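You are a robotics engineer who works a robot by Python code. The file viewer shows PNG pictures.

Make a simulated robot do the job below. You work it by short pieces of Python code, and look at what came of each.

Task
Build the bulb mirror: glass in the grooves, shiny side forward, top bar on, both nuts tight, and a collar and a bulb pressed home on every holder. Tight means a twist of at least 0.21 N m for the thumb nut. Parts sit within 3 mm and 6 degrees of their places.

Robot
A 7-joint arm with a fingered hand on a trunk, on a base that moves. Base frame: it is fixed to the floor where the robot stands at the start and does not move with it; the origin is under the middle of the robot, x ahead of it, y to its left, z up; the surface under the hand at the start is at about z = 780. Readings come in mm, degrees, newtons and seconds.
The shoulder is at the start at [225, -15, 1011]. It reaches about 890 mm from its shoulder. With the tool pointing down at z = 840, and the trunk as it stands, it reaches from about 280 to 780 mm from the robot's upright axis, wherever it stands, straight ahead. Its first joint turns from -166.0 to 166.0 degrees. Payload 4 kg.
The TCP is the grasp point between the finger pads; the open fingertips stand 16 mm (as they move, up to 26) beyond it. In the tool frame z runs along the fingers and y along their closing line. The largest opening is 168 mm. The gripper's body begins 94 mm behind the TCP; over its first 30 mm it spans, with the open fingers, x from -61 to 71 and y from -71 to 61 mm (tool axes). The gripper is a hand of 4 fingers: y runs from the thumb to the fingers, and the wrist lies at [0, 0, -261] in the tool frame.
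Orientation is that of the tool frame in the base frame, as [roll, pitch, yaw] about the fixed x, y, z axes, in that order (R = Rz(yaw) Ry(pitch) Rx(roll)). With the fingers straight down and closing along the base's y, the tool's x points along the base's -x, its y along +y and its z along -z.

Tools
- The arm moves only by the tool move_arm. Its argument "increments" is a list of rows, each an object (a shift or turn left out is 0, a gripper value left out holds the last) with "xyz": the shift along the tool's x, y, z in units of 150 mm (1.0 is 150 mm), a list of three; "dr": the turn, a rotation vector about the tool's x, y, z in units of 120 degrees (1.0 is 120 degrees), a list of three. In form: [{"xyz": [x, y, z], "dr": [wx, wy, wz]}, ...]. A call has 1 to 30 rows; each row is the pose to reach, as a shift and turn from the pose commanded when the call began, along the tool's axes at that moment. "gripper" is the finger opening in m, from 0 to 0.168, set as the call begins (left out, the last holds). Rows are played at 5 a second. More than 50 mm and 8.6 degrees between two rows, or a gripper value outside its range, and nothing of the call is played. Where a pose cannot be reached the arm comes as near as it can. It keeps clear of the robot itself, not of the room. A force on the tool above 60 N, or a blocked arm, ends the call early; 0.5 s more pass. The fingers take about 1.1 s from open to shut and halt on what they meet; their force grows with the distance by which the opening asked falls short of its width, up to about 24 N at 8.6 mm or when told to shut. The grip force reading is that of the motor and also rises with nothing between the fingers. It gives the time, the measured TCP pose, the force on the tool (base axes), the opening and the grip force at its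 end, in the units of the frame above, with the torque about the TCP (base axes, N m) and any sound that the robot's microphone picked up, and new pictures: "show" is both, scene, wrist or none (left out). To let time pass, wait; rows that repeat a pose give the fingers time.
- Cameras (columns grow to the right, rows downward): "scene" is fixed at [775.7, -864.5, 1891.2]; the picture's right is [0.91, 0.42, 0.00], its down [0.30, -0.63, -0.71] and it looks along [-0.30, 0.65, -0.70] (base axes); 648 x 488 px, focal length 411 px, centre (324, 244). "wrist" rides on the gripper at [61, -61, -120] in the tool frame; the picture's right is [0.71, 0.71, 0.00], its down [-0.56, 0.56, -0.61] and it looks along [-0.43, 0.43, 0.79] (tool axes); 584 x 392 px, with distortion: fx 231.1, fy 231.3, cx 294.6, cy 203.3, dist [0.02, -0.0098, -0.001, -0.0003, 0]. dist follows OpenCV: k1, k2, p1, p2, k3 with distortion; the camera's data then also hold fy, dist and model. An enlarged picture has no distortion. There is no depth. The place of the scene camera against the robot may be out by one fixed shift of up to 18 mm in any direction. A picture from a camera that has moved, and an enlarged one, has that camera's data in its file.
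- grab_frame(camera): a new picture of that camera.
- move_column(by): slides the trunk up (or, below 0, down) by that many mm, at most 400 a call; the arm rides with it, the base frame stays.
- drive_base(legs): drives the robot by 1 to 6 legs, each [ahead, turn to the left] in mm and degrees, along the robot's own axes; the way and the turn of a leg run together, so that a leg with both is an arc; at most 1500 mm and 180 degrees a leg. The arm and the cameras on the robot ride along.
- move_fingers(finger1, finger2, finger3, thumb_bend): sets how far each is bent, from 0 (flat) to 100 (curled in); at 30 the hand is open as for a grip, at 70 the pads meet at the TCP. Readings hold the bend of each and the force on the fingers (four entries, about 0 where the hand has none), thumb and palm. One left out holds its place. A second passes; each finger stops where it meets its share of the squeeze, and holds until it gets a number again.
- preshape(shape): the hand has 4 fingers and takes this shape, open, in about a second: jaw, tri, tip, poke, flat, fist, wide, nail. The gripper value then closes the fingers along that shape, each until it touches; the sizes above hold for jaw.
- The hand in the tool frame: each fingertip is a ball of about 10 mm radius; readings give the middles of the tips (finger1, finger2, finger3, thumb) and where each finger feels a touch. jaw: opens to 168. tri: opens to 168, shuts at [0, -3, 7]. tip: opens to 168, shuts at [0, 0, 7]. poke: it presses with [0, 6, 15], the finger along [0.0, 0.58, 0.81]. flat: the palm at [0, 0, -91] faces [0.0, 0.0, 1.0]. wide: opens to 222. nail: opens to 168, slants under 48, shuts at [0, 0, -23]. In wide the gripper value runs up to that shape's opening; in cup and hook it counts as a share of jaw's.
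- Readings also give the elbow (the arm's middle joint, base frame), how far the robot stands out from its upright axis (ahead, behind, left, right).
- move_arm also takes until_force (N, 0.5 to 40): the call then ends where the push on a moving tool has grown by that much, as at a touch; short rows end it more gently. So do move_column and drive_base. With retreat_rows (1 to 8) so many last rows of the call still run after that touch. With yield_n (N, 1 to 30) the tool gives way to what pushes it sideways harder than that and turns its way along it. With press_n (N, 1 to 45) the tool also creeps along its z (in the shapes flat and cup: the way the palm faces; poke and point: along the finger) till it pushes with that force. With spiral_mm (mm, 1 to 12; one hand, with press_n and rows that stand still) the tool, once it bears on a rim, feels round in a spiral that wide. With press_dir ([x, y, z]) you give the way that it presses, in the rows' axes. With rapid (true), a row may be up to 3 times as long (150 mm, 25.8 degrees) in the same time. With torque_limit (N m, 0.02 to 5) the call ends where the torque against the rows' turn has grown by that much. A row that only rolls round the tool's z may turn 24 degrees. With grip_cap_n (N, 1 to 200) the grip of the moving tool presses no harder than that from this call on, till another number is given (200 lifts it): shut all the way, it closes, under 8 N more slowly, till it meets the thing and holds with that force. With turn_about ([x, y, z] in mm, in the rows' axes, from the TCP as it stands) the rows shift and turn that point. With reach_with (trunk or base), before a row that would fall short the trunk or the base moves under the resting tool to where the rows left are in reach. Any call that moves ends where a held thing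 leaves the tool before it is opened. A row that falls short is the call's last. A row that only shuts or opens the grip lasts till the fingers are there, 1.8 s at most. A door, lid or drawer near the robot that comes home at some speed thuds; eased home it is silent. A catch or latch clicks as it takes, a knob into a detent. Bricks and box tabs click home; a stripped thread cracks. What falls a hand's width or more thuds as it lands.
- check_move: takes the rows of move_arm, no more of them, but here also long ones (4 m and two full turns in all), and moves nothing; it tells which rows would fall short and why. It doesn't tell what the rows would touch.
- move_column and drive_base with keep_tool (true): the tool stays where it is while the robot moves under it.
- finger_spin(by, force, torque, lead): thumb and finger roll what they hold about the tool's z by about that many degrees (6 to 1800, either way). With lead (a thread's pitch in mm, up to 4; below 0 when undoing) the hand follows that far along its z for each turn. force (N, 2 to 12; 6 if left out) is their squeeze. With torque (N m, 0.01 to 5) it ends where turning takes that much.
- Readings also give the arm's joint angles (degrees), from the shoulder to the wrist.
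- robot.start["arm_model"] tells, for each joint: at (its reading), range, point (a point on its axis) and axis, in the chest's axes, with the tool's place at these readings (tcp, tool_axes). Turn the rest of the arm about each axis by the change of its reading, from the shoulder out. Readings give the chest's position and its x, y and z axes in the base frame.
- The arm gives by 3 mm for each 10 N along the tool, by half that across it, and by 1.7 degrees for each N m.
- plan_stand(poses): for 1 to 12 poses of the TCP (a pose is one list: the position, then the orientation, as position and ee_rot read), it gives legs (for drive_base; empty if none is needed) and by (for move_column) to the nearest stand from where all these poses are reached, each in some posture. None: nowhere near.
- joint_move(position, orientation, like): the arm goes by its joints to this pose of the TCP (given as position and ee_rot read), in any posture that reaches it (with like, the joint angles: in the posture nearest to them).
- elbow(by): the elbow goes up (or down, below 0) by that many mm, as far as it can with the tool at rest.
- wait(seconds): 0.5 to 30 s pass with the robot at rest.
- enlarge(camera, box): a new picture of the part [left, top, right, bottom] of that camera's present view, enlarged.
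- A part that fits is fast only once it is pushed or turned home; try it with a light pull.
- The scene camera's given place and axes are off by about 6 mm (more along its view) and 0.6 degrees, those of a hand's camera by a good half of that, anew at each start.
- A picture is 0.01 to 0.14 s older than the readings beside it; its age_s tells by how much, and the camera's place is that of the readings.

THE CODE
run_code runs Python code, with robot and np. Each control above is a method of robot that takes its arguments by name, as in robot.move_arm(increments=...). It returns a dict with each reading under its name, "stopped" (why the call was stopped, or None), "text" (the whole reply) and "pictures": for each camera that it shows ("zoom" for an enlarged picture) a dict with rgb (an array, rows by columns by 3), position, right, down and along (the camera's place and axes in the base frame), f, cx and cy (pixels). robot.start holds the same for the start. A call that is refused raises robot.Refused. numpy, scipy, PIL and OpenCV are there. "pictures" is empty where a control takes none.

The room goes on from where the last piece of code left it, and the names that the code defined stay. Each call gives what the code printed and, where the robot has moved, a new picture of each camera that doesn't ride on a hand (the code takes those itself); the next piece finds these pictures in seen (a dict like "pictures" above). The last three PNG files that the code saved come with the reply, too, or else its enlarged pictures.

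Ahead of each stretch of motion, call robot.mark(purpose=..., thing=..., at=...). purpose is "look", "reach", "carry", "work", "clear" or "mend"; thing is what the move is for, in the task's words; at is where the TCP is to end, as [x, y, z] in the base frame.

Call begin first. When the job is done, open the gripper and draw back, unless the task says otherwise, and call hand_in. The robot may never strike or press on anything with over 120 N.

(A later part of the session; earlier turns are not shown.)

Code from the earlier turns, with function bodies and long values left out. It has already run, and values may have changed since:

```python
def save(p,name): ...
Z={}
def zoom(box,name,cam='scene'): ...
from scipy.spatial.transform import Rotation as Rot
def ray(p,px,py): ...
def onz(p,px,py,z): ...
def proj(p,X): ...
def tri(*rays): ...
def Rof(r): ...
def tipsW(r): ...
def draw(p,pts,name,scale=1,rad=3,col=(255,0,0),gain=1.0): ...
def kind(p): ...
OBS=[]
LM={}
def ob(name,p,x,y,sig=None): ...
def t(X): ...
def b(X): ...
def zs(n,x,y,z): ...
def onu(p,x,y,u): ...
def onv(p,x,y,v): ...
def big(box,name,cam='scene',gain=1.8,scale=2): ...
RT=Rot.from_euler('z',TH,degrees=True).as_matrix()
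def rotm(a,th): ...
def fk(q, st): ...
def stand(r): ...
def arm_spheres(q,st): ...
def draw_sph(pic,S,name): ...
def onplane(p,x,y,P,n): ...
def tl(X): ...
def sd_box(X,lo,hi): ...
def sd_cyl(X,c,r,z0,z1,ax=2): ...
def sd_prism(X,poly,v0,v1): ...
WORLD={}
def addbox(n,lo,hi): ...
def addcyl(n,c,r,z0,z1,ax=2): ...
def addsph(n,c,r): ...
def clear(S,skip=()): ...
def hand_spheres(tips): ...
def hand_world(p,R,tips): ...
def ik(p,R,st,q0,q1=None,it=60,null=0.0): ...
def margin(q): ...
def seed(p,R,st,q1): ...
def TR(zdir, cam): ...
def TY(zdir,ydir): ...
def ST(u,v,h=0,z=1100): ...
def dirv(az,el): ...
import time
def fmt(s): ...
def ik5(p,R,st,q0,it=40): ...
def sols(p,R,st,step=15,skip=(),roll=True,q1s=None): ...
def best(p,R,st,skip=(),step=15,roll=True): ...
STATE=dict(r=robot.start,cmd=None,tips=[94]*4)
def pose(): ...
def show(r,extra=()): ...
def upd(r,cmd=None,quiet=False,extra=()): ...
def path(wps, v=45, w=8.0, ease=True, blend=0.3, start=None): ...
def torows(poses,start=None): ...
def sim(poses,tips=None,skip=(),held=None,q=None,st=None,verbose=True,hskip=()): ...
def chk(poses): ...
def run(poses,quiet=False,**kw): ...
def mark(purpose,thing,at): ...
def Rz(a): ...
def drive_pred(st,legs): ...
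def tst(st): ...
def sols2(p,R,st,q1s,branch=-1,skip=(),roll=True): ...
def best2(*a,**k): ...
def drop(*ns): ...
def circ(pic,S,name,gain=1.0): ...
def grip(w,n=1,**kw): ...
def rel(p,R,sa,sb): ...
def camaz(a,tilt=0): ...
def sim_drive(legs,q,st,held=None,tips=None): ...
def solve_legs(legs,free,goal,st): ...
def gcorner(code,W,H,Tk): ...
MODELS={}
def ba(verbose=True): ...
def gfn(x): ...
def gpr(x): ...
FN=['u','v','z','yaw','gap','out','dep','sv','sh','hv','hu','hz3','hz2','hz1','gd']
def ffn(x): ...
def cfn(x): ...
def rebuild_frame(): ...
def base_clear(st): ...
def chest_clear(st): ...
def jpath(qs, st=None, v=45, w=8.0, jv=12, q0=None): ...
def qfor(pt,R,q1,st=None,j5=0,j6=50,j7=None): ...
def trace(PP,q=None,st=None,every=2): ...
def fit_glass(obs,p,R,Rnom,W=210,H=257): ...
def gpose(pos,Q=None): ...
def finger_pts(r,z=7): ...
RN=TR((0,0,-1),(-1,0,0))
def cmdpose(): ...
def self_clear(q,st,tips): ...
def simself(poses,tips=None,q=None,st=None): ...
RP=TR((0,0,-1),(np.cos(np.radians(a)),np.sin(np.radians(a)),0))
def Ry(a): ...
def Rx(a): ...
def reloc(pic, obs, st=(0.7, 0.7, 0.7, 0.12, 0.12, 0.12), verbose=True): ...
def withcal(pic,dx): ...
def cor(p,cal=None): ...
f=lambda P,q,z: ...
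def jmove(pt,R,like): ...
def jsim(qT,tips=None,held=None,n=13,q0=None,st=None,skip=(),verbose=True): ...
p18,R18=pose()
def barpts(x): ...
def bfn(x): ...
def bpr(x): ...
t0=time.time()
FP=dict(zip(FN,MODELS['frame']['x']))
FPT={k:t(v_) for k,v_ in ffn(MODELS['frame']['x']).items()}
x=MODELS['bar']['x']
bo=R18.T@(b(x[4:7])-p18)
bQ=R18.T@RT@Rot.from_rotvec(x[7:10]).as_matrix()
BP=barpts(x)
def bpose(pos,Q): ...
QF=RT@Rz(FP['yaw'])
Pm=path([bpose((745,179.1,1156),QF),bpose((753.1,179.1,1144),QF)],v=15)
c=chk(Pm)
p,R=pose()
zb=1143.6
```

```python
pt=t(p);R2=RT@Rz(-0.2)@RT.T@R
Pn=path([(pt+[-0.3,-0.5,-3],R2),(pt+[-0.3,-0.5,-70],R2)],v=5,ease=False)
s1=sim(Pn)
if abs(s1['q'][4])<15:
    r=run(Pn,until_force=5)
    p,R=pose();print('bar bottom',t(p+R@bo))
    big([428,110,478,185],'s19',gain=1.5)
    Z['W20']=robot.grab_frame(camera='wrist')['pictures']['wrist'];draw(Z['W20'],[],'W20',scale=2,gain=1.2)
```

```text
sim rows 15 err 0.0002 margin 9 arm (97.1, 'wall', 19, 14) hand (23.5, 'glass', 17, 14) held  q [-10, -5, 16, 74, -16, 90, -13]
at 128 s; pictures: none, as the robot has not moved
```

```python
def relposes(poses):
    pm,Rm=pose();pf,Rf=fk(np.array(STATE['r']['joint angles'],float),stand(STATE['r']))[:2]
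    return [(pf+Rf@Rm.T@(p_-pm),Rf@Rm.T@R_) for p_,R_ in poses]
print(STATE['r']['joint angles']);trace(relposes(Pn),every=3)
s1=sim(relposes(Pn))
if abs(s1['q'][0]-STATE['r']['joint angles'][0])<12:
    r=run(Pn,until_force=5)
    p,R=pose();print('bar bottom',t(p+R@bo))
    big([428,110,478,185],'s19',gain=1.5)
    Z['W20']=robot.grab_frame(camera='wrist')['pictures']['wrist'];draw(Z['W20'],[],'W20',scale=2,gain=1.2)
```

```text
[-13.7, -3.1, 20.6, 52.4, -0.4, 106.9, -27.9]
0 [ 752.  178. 1181.] [-14.  -3.  20.  55.  -0. 106. -28.] tilt 0
3 [ 752.  178. 1167.] [-13.  -3.  18.  60.  -1. 102. -28.] tilt 0
6 [ 752.  178. 1153.] [-13.  -4.  17.  64.  -1.  98. -27.] tilt 0
9 [ 752.  178. 1139.] [-13.  -4.  16.  69.  -1.  95. -27.] tilt 0
12 [ 752.  178. 1125.] [-13.  -3.  15.  72.  -3.  92. -25.] tilt 0
14 [ 752.  178. 1116.] [-11.  -4.  16.  74. -15.  90. -14.] tilt 0
sim rows 15 err 0.0002 margin 9 arm (97.7, 'wall', 19, 14) hand (24.6, 'glass', 17, 14) held  q [-11, -4, 16, 74, -15, 90, -14]
t=132.1 stop: stopped in row 15: the force on the tool changed by as much as was asked; the commanded pose now lies on the row's line, as far along as the tool got | tcp [ 751.7  179.2 1122. ] z [-0.0, -0.002, -1.0] y [0.712, 0.702, -0.002] | F [ 0.4  0.3 -1. ] T [-0.1, 0.03, -0.01] | w 43.1 gf 24.0 [25.5, 26.4, 26.8, 0.1, 27.8, 0.0] | q [-13, -3, 15, 73, -4, 92, -24] cz 1095.4
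    touch : [[25.1, 3.7, 5.2], [3.4, 24.9, 5.6], [-26.9, -3.6, 6.3], [-3.9, -24.5, 6.0]]
    joints allow a turn about the tool's z of : [210.0, -160.0]
    stops so far : 1
    stopped in row 15 : the force on the tool changed by as much as was asked; the commanded pose now lies on the row's line, as far along as the tool got
bar bottom [ 752.6  179.1 1081. ]
at 132 s; pictures: scene, s19.png, W20.png
```

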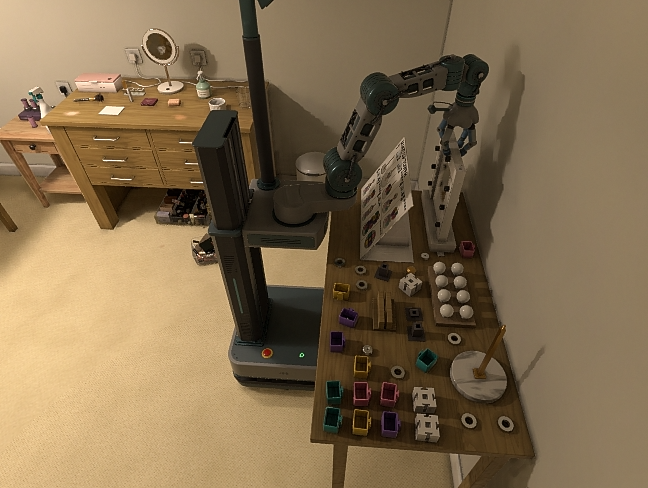

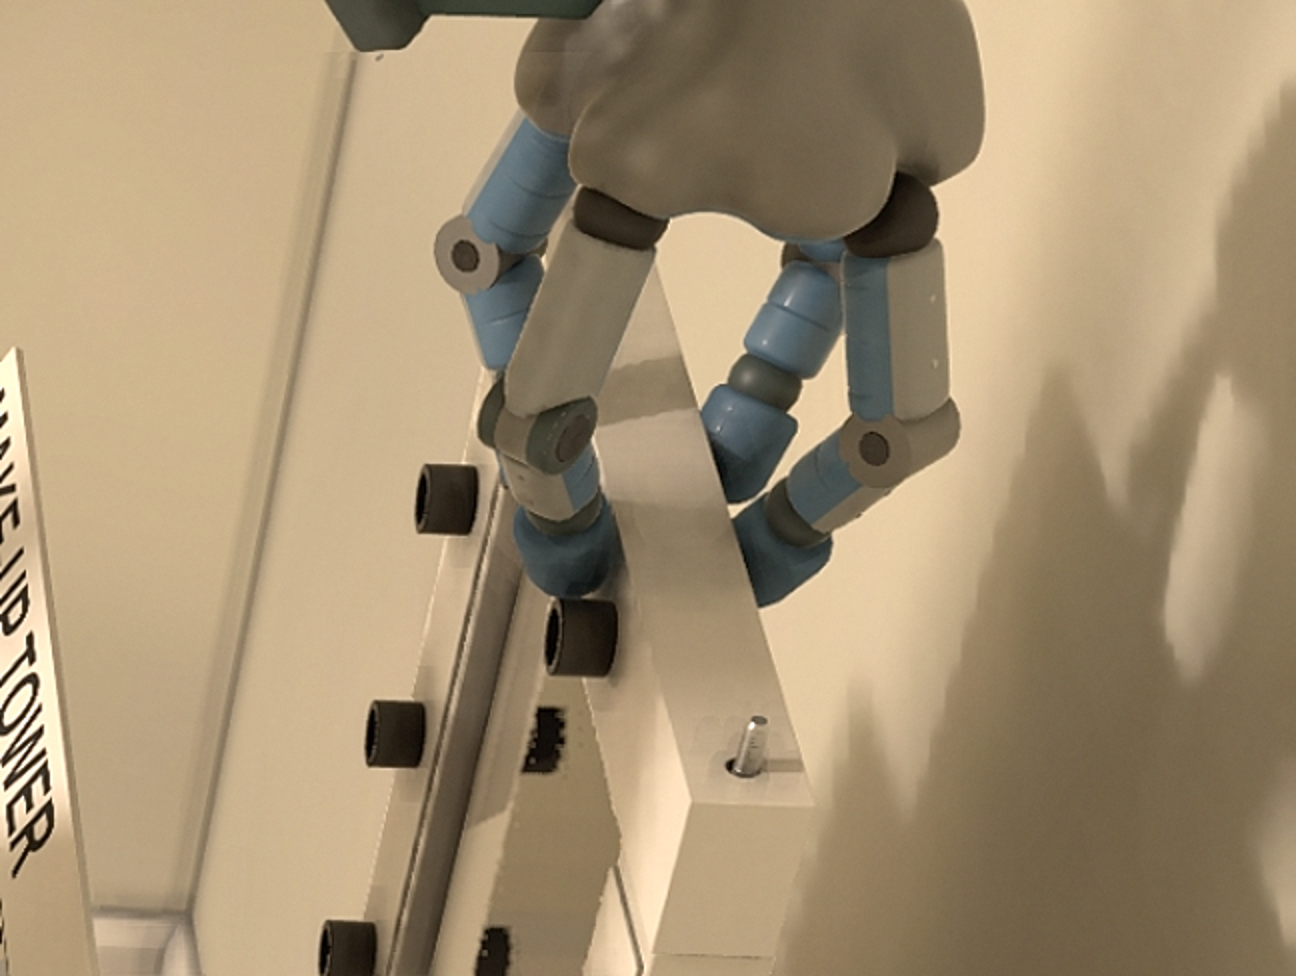

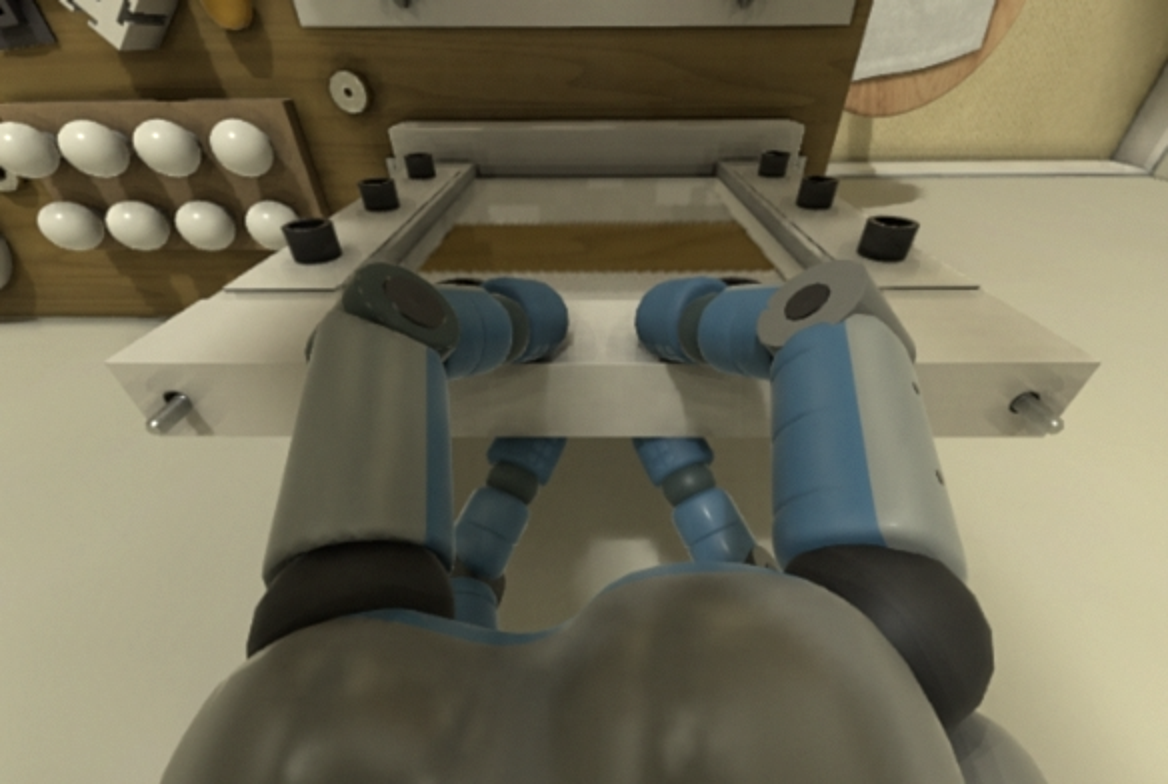

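```python
import inspect, time
print(list(WORLD.keys()))
r=STATE['r']
for k,v in r.items():
    if k not in('pictures','text'): print(k,v)
print(r['text'])
print(STATE['tips'])
print(pose())
print(FPT)
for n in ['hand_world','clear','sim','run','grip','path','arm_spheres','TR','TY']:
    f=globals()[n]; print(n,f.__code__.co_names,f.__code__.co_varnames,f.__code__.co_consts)
pic=robot.grab_frame(camera='scene')['pictures']['scene']
save(pic,'s.png') if False else None
from PIL import Image
Image.fromarray(pic['rgb']).resize((1296,976)).save('s.png')
```

```text
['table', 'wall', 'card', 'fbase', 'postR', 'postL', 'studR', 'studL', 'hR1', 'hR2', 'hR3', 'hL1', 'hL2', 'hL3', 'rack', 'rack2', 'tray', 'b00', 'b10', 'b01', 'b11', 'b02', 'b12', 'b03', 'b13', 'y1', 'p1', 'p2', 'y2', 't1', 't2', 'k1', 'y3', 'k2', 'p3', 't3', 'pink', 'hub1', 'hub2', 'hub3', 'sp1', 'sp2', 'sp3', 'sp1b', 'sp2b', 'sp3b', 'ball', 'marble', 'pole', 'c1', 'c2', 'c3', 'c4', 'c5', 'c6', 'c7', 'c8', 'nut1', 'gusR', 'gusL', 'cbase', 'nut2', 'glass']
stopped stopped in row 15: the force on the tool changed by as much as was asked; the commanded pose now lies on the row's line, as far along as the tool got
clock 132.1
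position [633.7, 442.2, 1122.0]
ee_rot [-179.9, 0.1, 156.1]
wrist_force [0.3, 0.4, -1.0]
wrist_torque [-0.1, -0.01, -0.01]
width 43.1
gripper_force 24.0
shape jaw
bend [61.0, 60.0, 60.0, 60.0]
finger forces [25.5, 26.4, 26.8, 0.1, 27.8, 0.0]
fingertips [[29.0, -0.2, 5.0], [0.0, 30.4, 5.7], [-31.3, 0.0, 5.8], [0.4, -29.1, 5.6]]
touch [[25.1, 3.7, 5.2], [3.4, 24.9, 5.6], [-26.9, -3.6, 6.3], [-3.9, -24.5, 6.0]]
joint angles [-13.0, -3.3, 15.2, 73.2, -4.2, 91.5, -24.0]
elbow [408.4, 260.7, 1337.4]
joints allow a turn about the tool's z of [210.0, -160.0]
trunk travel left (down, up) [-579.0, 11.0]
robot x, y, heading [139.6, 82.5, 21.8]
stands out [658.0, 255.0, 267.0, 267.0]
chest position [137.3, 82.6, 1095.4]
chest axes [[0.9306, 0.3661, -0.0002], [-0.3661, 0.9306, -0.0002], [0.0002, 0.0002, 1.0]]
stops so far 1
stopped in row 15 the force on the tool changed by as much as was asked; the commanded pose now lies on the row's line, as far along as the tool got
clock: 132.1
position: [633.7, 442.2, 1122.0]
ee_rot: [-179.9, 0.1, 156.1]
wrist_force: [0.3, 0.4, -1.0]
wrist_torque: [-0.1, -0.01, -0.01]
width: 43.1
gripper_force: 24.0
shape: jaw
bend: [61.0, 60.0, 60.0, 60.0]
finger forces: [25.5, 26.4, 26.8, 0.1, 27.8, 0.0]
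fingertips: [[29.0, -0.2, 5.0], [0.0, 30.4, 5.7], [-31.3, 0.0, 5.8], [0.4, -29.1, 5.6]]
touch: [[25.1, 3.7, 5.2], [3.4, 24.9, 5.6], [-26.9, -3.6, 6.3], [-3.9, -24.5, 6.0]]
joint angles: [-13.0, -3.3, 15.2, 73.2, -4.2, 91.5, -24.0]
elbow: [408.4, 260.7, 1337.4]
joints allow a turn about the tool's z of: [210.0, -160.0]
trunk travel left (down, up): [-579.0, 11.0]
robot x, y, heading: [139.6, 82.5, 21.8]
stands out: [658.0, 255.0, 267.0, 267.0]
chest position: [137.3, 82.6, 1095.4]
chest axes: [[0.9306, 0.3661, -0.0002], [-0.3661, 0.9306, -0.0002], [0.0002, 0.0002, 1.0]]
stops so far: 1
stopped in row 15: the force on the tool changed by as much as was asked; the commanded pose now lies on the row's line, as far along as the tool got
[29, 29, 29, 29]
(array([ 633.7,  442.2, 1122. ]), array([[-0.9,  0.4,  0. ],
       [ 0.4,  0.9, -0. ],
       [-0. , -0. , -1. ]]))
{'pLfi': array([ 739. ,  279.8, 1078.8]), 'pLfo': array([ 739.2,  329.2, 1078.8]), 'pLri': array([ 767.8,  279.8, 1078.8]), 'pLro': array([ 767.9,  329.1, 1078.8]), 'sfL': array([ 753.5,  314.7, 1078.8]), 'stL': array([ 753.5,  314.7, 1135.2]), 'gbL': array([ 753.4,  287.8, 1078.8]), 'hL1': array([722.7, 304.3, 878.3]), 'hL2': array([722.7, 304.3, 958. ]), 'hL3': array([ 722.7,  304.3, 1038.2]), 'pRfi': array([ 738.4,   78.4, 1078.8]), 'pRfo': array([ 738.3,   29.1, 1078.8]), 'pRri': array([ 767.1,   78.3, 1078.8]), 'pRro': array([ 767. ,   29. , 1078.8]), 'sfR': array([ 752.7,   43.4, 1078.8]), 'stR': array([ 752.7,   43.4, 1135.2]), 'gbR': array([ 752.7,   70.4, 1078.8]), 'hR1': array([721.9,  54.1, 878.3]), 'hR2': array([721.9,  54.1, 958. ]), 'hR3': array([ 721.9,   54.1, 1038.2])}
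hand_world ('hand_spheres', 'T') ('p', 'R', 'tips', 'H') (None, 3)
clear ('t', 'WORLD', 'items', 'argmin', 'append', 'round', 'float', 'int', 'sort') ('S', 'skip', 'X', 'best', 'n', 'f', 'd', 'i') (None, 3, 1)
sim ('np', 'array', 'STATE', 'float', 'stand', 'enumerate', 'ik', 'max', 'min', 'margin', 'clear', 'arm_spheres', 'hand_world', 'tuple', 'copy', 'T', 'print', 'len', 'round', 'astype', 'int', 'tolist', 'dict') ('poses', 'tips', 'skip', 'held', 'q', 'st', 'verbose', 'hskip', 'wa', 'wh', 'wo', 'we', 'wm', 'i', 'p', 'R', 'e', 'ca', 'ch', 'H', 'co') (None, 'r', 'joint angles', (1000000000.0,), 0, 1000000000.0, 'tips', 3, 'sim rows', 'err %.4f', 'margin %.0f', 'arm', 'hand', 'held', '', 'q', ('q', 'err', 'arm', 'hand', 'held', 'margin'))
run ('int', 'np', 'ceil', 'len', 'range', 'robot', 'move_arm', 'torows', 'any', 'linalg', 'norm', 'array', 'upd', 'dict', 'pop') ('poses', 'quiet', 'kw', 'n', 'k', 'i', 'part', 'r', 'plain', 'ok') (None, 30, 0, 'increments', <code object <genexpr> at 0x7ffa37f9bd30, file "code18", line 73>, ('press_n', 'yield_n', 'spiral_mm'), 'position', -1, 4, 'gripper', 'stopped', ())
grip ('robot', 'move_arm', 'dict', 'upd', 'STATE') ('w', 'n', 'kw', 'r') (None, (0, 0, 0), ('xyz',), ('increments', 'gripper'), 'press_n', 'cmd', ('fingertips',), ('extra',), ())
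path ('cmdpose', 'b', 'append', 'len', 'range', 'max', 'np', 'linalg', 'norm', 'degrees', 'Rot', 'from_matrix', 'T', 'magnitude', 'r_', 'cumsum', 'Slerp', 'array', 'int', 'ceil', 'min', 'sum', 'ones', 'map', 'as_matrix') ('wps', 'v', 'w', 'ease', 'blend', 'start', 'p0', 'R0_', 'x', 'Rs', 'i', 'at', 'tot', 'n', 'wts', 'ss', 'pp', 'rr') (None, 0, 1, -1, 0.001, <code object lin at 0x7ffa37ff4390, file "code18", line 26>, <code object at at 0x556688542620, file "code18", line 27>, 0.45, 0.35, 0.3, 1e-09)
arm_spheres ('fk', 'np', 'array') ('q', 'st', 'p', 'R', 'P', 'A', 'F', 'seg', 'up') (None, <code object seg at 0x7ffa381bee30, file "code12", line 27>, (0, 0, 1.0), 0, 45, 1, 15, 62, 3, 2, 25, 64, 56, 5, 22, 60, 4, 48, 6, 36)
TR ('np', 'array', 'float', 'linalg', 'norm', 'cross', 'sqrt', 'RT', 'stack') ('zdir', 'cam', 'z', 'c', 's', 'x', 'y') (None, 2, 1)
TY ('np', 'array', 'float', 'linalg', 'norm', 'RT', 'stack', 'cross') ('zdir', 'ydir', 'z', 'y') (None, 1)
at 132 s; pictures: s.png
```

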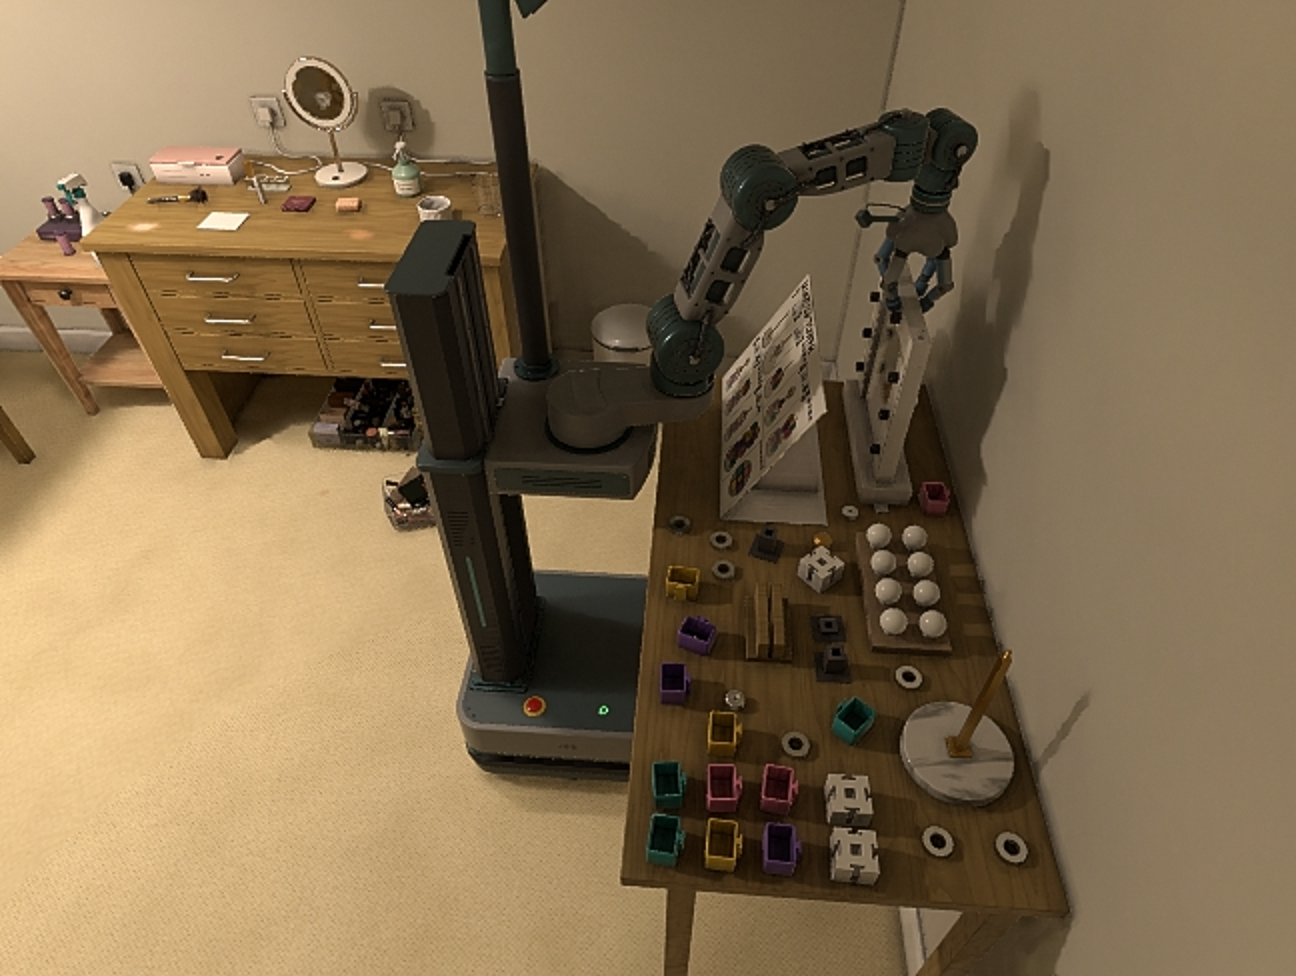

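```python
addbox('bar',(738,29,1079),(768,329.5,1124))
addcyl('hT1',(179.1-42,1101),9.8,722.3,738,ax=0) if False else None
print(WORLD['hR1'].__closure__ and [c.cell_contents for c in WORLD['hR1'].__closure__], WORLD['hR1'].__code__.co_freevars)
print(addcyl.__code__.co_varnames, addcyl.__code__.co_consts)
print(hand_spheres([37]*4).round(0))
print(RT.T@RP)
print(RT.T@RN)
print(stand(STATE['r']), tst(stand(STATE['r'])))
```

```text
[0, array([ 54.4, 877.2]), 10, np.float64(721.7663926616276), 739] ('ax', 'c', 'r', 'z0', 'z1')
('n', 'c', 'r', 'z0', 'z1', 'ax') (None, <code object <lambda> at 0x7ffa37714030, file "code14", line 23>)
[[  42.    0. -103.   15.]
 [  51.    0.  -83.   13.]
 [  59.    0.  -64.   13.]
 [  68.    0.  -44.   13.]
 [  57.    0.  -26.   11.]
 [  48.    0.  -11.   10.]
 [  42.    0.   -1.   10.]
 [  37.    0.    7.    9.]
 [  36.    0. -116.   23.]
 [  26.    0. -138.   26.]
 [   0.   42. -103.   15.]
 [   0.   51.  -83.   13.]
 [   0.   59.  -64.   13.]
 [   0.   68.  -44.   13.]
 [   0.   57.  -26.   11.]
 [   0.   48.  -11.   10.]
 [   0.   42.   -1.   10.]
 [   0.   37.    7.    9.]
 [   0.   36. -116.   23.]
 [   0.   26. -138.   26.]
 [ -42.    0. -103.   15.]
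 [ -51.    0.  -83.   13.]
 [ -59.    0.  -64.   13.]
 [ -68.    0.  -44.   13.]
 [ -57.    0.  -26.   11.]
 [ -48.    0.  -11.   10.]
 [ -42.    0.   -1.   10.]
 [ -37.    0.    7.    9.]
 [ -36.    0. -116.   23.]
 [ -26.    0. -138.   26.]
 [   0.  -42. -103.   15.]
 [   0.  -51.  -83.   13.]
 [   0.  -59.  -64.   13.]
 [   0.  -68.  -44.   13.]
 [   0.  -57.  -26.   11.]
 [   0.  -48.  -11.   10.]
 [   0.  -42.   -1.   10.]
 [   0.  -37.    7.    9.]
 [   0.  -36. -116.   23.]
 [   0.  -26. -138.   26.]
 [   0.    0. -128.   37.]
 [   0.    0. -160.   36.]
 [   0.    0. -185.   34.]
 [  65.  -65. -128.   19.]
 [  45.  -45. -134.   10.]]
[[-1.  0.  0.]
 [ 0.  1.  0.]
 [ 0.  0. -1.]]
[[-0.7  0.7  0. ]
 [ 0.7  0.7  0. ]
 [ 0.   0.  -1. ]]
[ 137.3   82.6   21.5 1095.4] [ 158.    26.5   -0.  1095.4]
at 132 s; pictures: none, as the robot has not moved
```

```python
addcyl('hT1',(179.1-42,1101),10,722.3,739,ax=0)
addcyl('hT2',(179.1+42,1101),10,722.3,739,ax=0)
p0,R0=pose(); pt0=t(p0); print(pt0)
P=path([((pt0[0],pt0[1],1165),R0),((715,20,1190),TR((0,0,-1),dirv(215))),((700,-25,1120),RP),((698,-23,900),RP),((697,-21,835),RP)],v=48,w=8)
s=sim(P,tips=[37]*4,skip=('nut2',))
trace(P)
for i,(p,R) in enumerate(P):
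    print(i,t(p).round(0),clear(hand_world(p,R,[30]*4),skip=('nut2',))[:2])
```

```text
[ 751.7  179.2 1122. ]
Traceback (most recent call last):
  File "code93", line 4, in <module>
    P=path([((pt0[0],pt0[1],1165),R0),((715,20,1190),TR((0,0,-1),dirv(215))),((700,-25,1120),RP),((698,-23,900),RP),((697,-21,835),RP)],v=48,w=8)
                                                                 ~~~~^^^^^
TypeError: dirv() missing 1 required positional argument: 'el'
at 132 s; pictures: none, as the robot has not moved
```

```python
def RV(az): return TR((0,0,-1),(np.cos(np.radians(az)),np.sin(np.radians(az)),0))
print(np.abs(RV(225)-RP).max())
P=path([((pt0[0],pt0[1],1165),R0),((715,20,1195),RV(215)),((700,-25,1120),RP),((698,-23,900),RP),((697,-21,835),RP)],v=48,w=8)
s=sim(P,tips=[37]*4,skip=('nut2',))
trace(P)
for i,(p,R) in enumerate(P):
    print(i,t(p).round(0),clear(hand_world(p,R,[30]*4),skip=('nut2',))[:2])
```

```text
0.0
sim rows 15 err 0.0002 margin 12 arm (8.5, 'bar', 20, 14) hand (6.8, 'bar', 27, 0) held  q [13, -11, 24, 125, 0, 31, -92]
0 [ 752.  179. 1143.] [-13.  -4.  16.  67.  -1.  96. -26.] tilt 0
2 [ 741.  131. 1174.] [ -8.  -5.  13.  66.  -1. 101. -42.] tilt 0
4 [ 724.   60. 1188.] [  1.  -7.   8.  70.  -0. 103. -65.] tilt 0
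6 [ 708.   -2. 1159.] [  9.  -9.   2.  83.  -0.  96. -85.] tilt nan
8 [ 700.  -25. 1071.] [ 13. -11.  -1. 103.   0.  78. -92.] tilt 0
10 [699. -24. 976.] [ 13. -11.   4. 117.   0.  59. -92.] tilt 0
12 [698. -22. 880.] [ 13. -11.  16. 124.   0.  40. -92.] tilt 0
14 [697. -21. 835.] [ 13. -11.  24. 125.   0.  31. -92.] tilt 0
0 [ 752.  179. 1143.] [(4.4, 'bar', 27), (21.9, 'hT2', 7)]
1 [ 749.  167. 1167.] [(27.3, 'bar', 17), (40.9, 'hT1', 37)]
2 [ 741.  131. 1174.] [(34.0, 'bar', 17), (48.3, 'hT1', 7)]
3 [ 732.   95. 1181.] [(40.8, 'bar', 17), (42.6, 'studR', 27)]
4 [ 724.   60. 1188.] [(34.7, 'studR', 27), (47.5, 'bar', 27)]
5 [ 716.   25. 1190.] [(42.1, 'studR', 27), (50.8, 'bar', 27)]
6 [ 708.   -2. 1159.] [(30.3, 'bar', 17), (35.1, 'studR', 17)]
7 [ 701.  -22. 1118.] [(27.9, 'bar', 15), (38.9, 'studR', 14)]
8 [ 700.  -25. 1071.] [(25.4, 'bar', 13), (29.1, 'postR', 15)]
9 [ 699.  -24. 1023.] [(18.5, 'hR3', 14), (22.1, 'bar', 18)]
10 [699. -24. 976.] [(12.9, 'hR3', 12), (17.4, 'card', 2)]
11 [698. -23. 928.] [(12.3, 'hR2', 13), (16.8, 'hR3', 18)]
12 [698. -22. 880.] [(15.4, 'hR2', 12), (18.9, 'postR', 18)]
13 [697. -21. 849.] [(13.2, 'hR1', 13), (16.2, 'hR2', 18)]
14 [697. -21. 835.] [(7.8, 'fbase', 17), (11.8, 'hR1', 13)]
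at 132 s; pictures: none, as the robot has not moved
```

```python
mark('clear','top bar',(pt0[0],pt0[1],1170))
r=grip(0.056,n=2)
STATE['tips']=[37]*4
P=path([((pt0[0],pt0[1],1165),R0),((715,20,1195),RV(215)),((700,-25,1120),RP),((698,-23,900),RP),((697,-21,845),RP)],v=48,w=8)
r=run(P[:3])
mark('reach','thumb nut',(691.2,-20.6,797.3))
r=run(P[3:],gripper=0.034)
STATE['tips']=[26]*4
big((0,0,584,392),'w1',cam='wrist')
big((395,130,495,270),'s1')
```

```text
t=133.4 stop: None | tcp [ 751.   177.9 1120.7] z [0.001, -0.001, -1.0] y [0.714, 0.7, 0.0] | F [ 0.3 -1.1  0. ] T [-0.01, 0.03, 0.0] | w 57.9 gf 0.0 [0.0, 0.0, 0.0, 0.1, 0.0, 0.0] | q [-13, -3, 15, 74, -4, 91, -24] cz 1095.4
    mean force : [0.51, 0.76, -0.29]
    joints allow a turn about the tool's z of : [210.0, -160.0]
    stops so far : 1
    fingertips [[38.2, -0.3, 5.7], [-0.3, 37.9, 5.6], [-38.0, 0.0, 7.9], [0.2, -37.3, 6.3]]
t=134.5 stop: None | tcp [ 740.   134.5 1171.6] z [-0.002, -0.003, -1.0] y [0.574, 0.819, -0.003] | F [-0.3  0.8 -0.6] T [-0.04, -0.0, -0.01] | w 57.6 gf 0.0 [0.1, 0.0, 0.0, 0.0, 0.1, 0.0] | q [-8, -5, 13, 66, -1, 101, -41] cz 1095.4
    joints allow a turn about the tool's z of : [230.0, -140.0]
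    stops so far : 1
t=137.4 stop: None | tcp [700.3 -22.1 847.4] z [0.002, 0.003, -1.0] y [-0.002, 1.0, 0.003] | F [ 0.7 -0.3  0.7] T [-0.04, 0.03, 0.0] | w 34.1 gf 0.0 [0.0, 0.0, 0.1, 0.0, 0.0, 0.0] | q [14, -13, 22, 124, 0, 34, -92] cz 1095.4
    joints allow a turn about the tool's z of : [280.0, -90.0]
    stops so far : 1
at 137 s; pictures: scene, w1.png, s1.png
```

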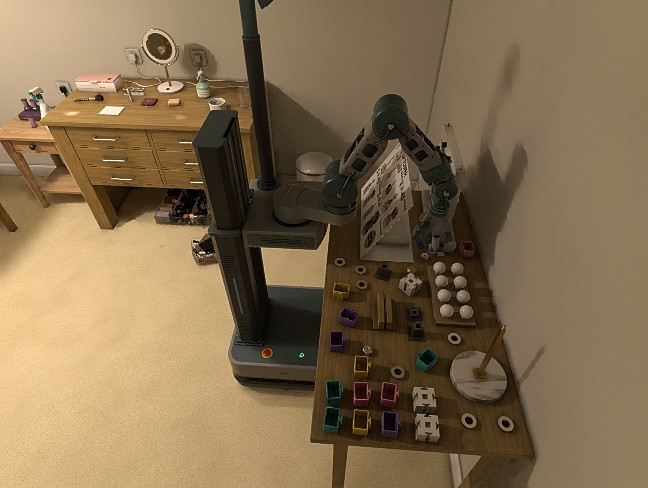

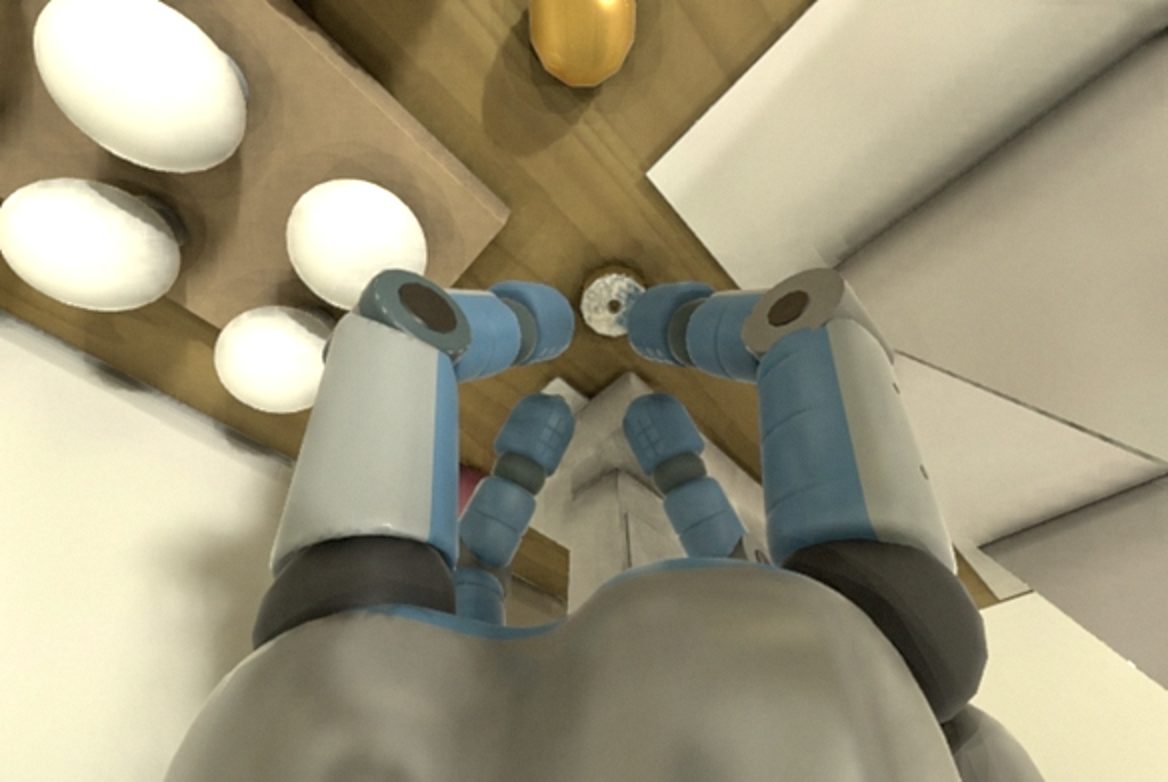

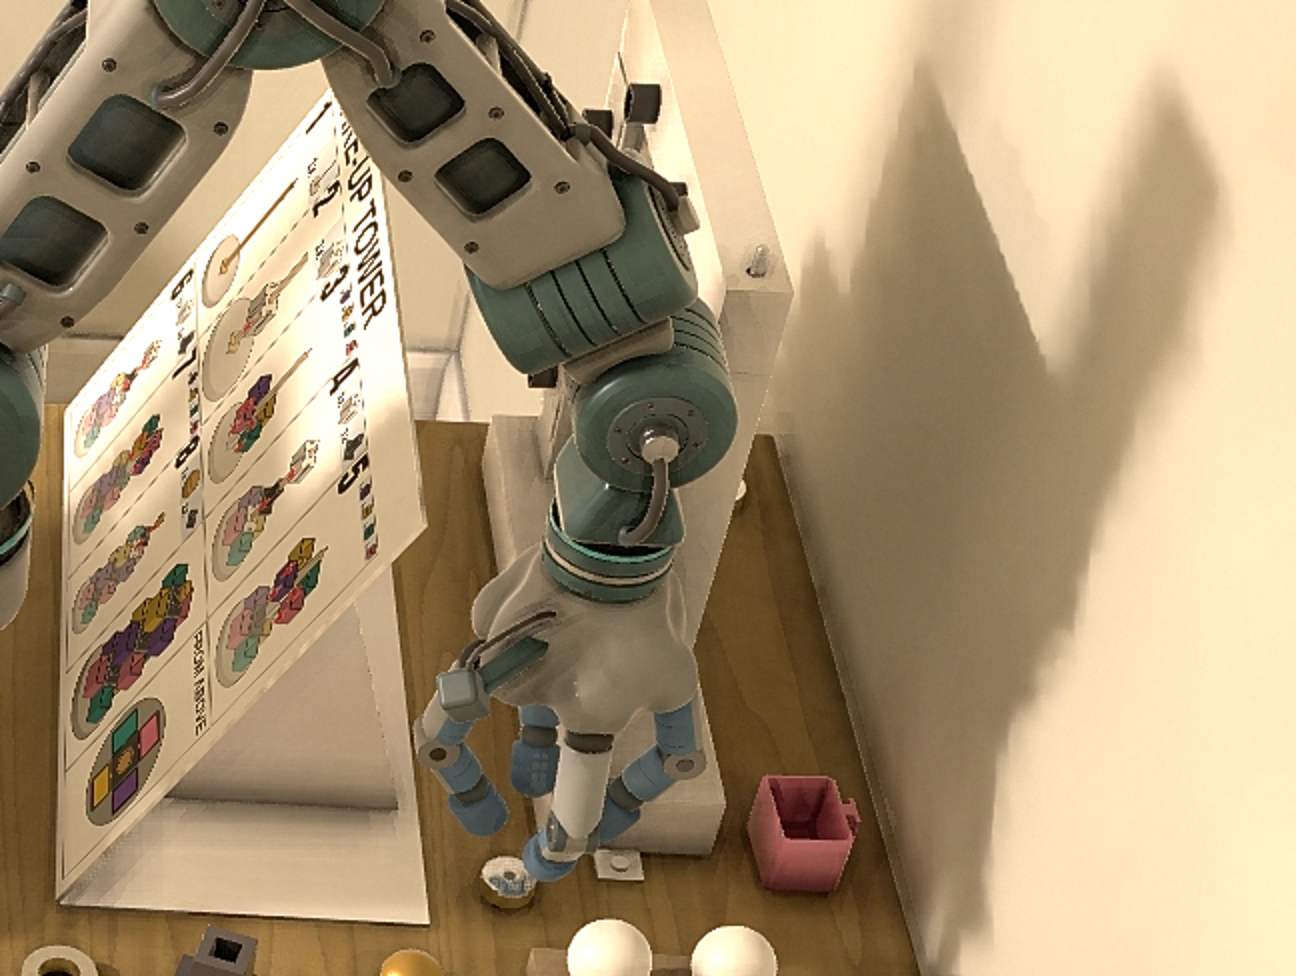

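```python
big((270,115,345,190),'w2',cam='wrist',gain=1.0)
print(zs('w1',614,306,793))
print(Z['w2']['rgb'].shape)
```

```text
[690.6 -20.3 793. ]
(782, 1168, 3)
at 137 s; pictures: w2.png
```

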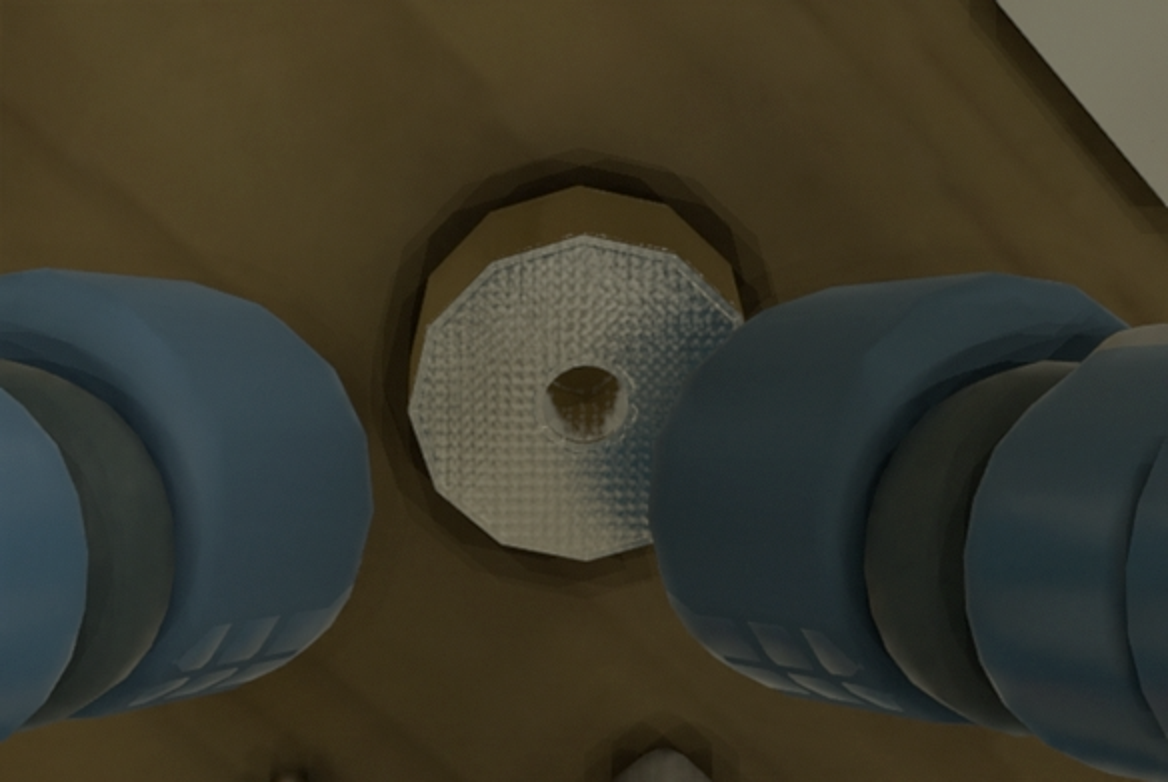

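```python
print(zs('w2',586,403,793))
P=path([((692,-20.6,822),RP),((691,-20.5,799),RP)],v=25,w=8)
sim(P,tips=[26]*4,skip=('nut2','table'))
r=run(P)
big((220,100,380,240),'w2',cam='wrist',gain=1.4)
```

```text
[690.6 -19.8 793. ]
sim rows 4 err 0.0000 margin 21 arm (9.5, 'bar', 20, 0) hand (8.5, 'cbase', 7, 3) held  q [14, -13, 30, 126, 0, 24, -91]
t=138.7 stop: None | tcp [690.3 -22.2 798.7] z [-0.0, -0.009, -1.0] y [0.0, 1.0, -0.009] | F [-0.1 -0.3  0.1] T [-0.02, 0.01, 0.05] | w 34.1 gf 0.0 [0.1, 0.0, 0.0, 0.0, 0.0, 0.0] | q [14, -14, 30, 126, 0, 24, -91] cz 1095.4
    joints allow a turn about the tool's z of : [280.0, -90.0]
    stops so far : 1
at 139 s; pictures: scene, w2.png
```

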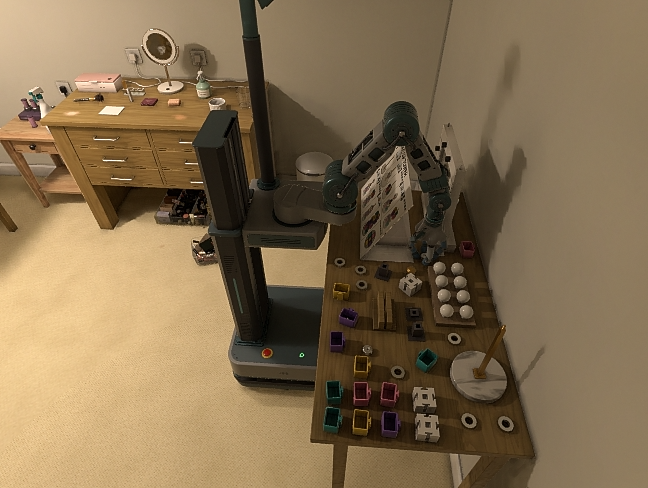

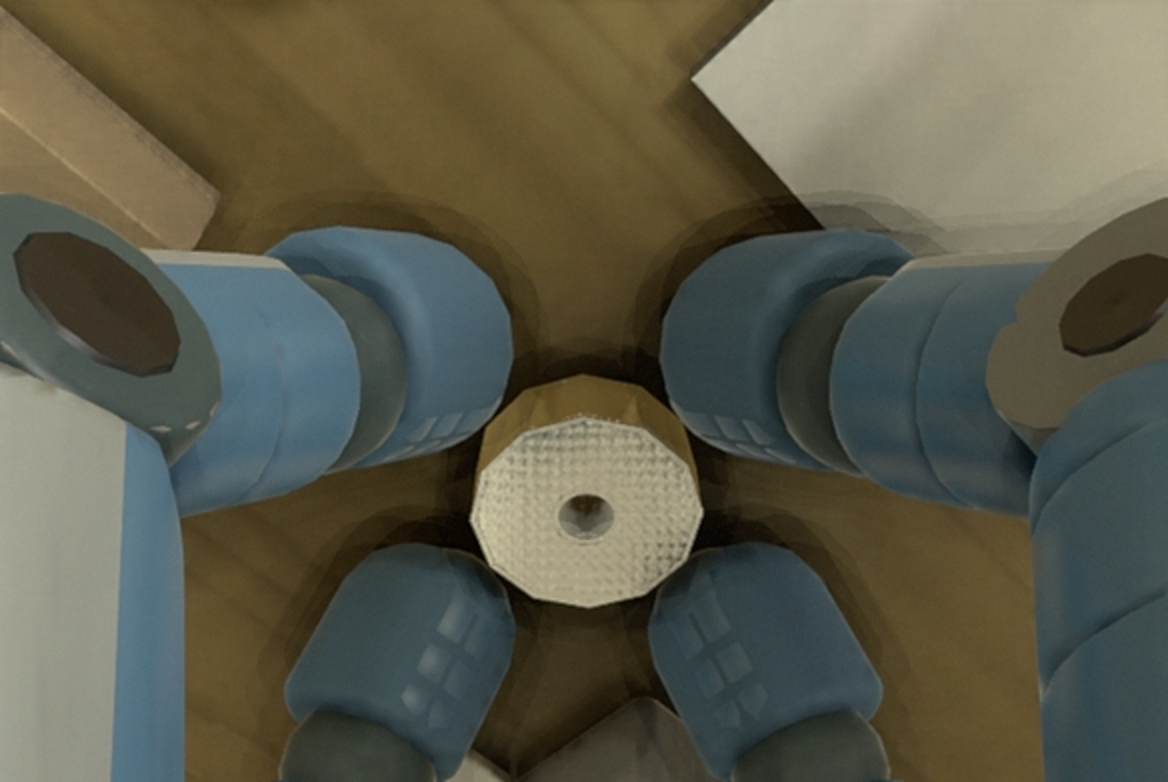

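```python
r=grip(0.0,n=3,grip_cap_n=10,press_n=2)
print(r['touch'])
big((220,100,380,240),'w2',cam='wrist',gain=1.4)
```

```text
t=140.0 stop: None | tcp [692.  -21.9 797.6] z [-0.0, -0.007, -1.0] y [0.0, 1.0, -0.007] | F [-0.6  0.4  1.1] T [0.01, 0.02, 0.0] | w 23.0 gf 6.6 [5.3, 8.9, 6.3, 0.0, 7.2, 0.1] | q [14, -14, 30, 126, 0, 24, -91] cz 1095.4
    mean force : [-0.15, 0.19, 0.99]
    touch : [[13.0, -0.1, 7.0], [0.1, 16.1, 8.9], [-14.1, 0.0, 6.1], [0.2, -13.1, 6.7]]
    joints allow a turn about the tool's z of : [280.0, -90.0]
    stops so far : 1
    fingertips [[19.9, 0.2, 6.0], [0.1, 21.2, 6.6], [-21.1, -0.2, 5.2], [0.2, -20.2, 6.0]]
[[13.0, -0.1, 7.0], [0.1, 16.1, 8.9], [-14.1, 0.0, 6.1], [0.2, -13.1, 6.7]]
at 140 s; pictures: scene, w2.png
```

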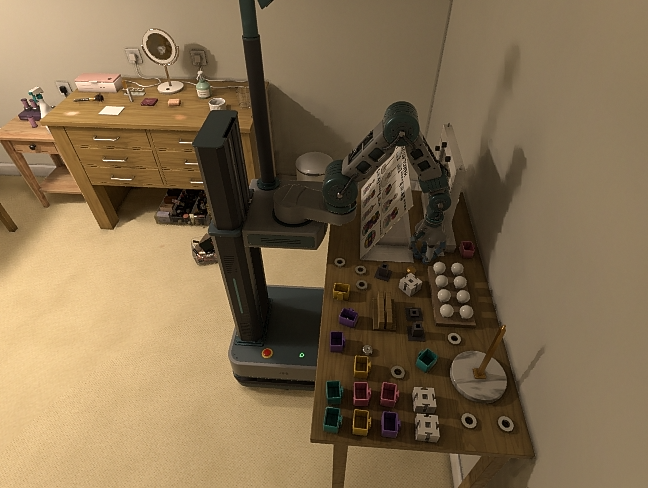

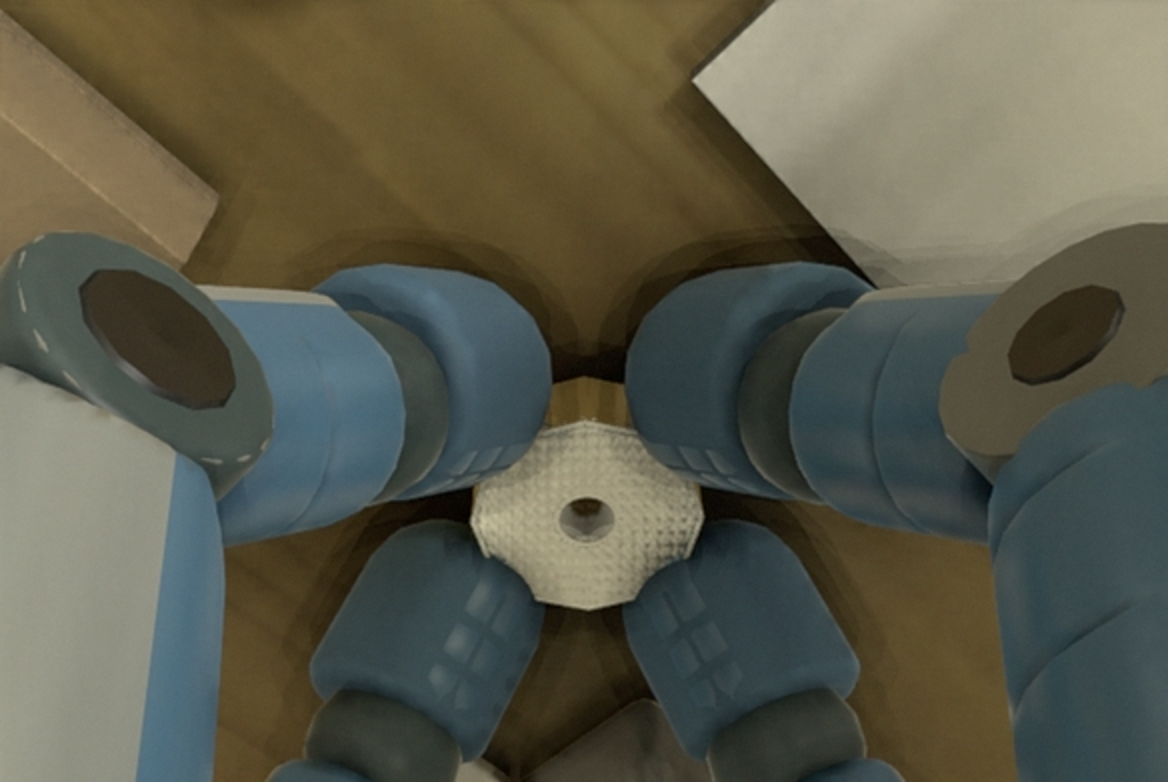

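```python
STATE['tips']=[21]*4
WORLD.pop('nut2',None)
NUTH=np.array([[8,0,11,7],[-8,0,11,7],[0,8,11,7],[0,-8,11,7.]])
P=path([((692,-21,815),RP),((699,-23,880),RP),((700,-24,1110),RP),((715,-5,1195),RV(255)),((752.7,43.4,1186),RV(295))],v=45,w=8)
s=sim(P[1:],tips=[21]*4,held=NUTH)
trace(P)
```

```text
sim rows 17 err 0.0002 margin 10 arm (10.2, 'bar', 20, 0) hand (13.8, 'hR3', 13, 3) held (29.5, 'fbase', 2, 0) q [13, -22, 17, 58, 0, 105, -152]
0 [692. -21. 817.] [ 14. -13.  26. 126.   0.  28. -91.] tilt 0
2 [699. -23. 895.] [ 15. -13.  14. 123.   0.  43. -91.] tilt 0
4 [699. -23. 983.] [ 14. -13.   4. 116.   0.  60. -92.] tilt 0
6 [ 700.  -24. 1070.] [ 14. -12.  -0. 103.   0.  77. -92.] tilt 0
8 [ 704.  -19. 1134.] [ 14. -13.   1.  89.  -0.  90. -99.] tilt nan
10 [ 712.   -9. 1177.] [  14.  -15.    5.   76.   -0.  100. -113.] tilt 0
12 [ 724.    6. 1193.] [  14.  -17.    9.   67.   -0.  104. -126.] tilt 0
14 [ 738.   25. 1189.] [  14.  -20.   13.   63.   -0.  105. -139.] tilt 0
16 [ 751.   41. 1187.] [  13.  -22.   16.   58.   -0.  105. -150.] tilt nan
17 [ 753.   43. 1186.] [  13.  -22.   17.   58.   -0.  105. -152.] tilt nan
at 140 s; pictures: none, as the robot has not moved
```

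```python
mark('carry','thumb nut',(752.7,43.4,1155))
r=run(P)
print(r['touch'],r['fingertips'])
big((220,100,380,240),'w2',cam='wrist',gain=1.2)
big((415,100,475,180),'s1',gain=1.2)
```

```text
t=144.1 stop: None | tcp [ 752.1   42.6 1184.2] z [-0.002, -0.001, -1.0] y [-0.939, 0.344, 0.002] | F [ 0.1  0.4 -0.5] T [0.0, 0.0, -0.01] | w 23.1 gf 10.0 [7.6, 9.9, 8.6, 0.0, 10.3, 0.1] | q [14, -22, 17, 58, 0, 106, -151] cz 1095.4
    touch : [[13.0, 0.0, 5.9], [0.0, 13.8, 5.1], [-13.8, 0.3, 6.7], [-0.1, -13.3, 6.2]]
    joints allow a turn about the tool's z of : [340.0, -20.0]
    stops so far : 1
[[13.0, 0.0, 5.9], [0.0, 13.8, 5.1], [-13.8, 0.3, 6.7], [-0.1, -13.3, 6.2]] [[19.9, 0.2, 6.0], [0.1, 21.2, 6.6], [-21.1, -0.2, 5.2], [0.7, -18.7, 6.2]]
at 144 s; pictures: scene, w2.png, s1.png
```

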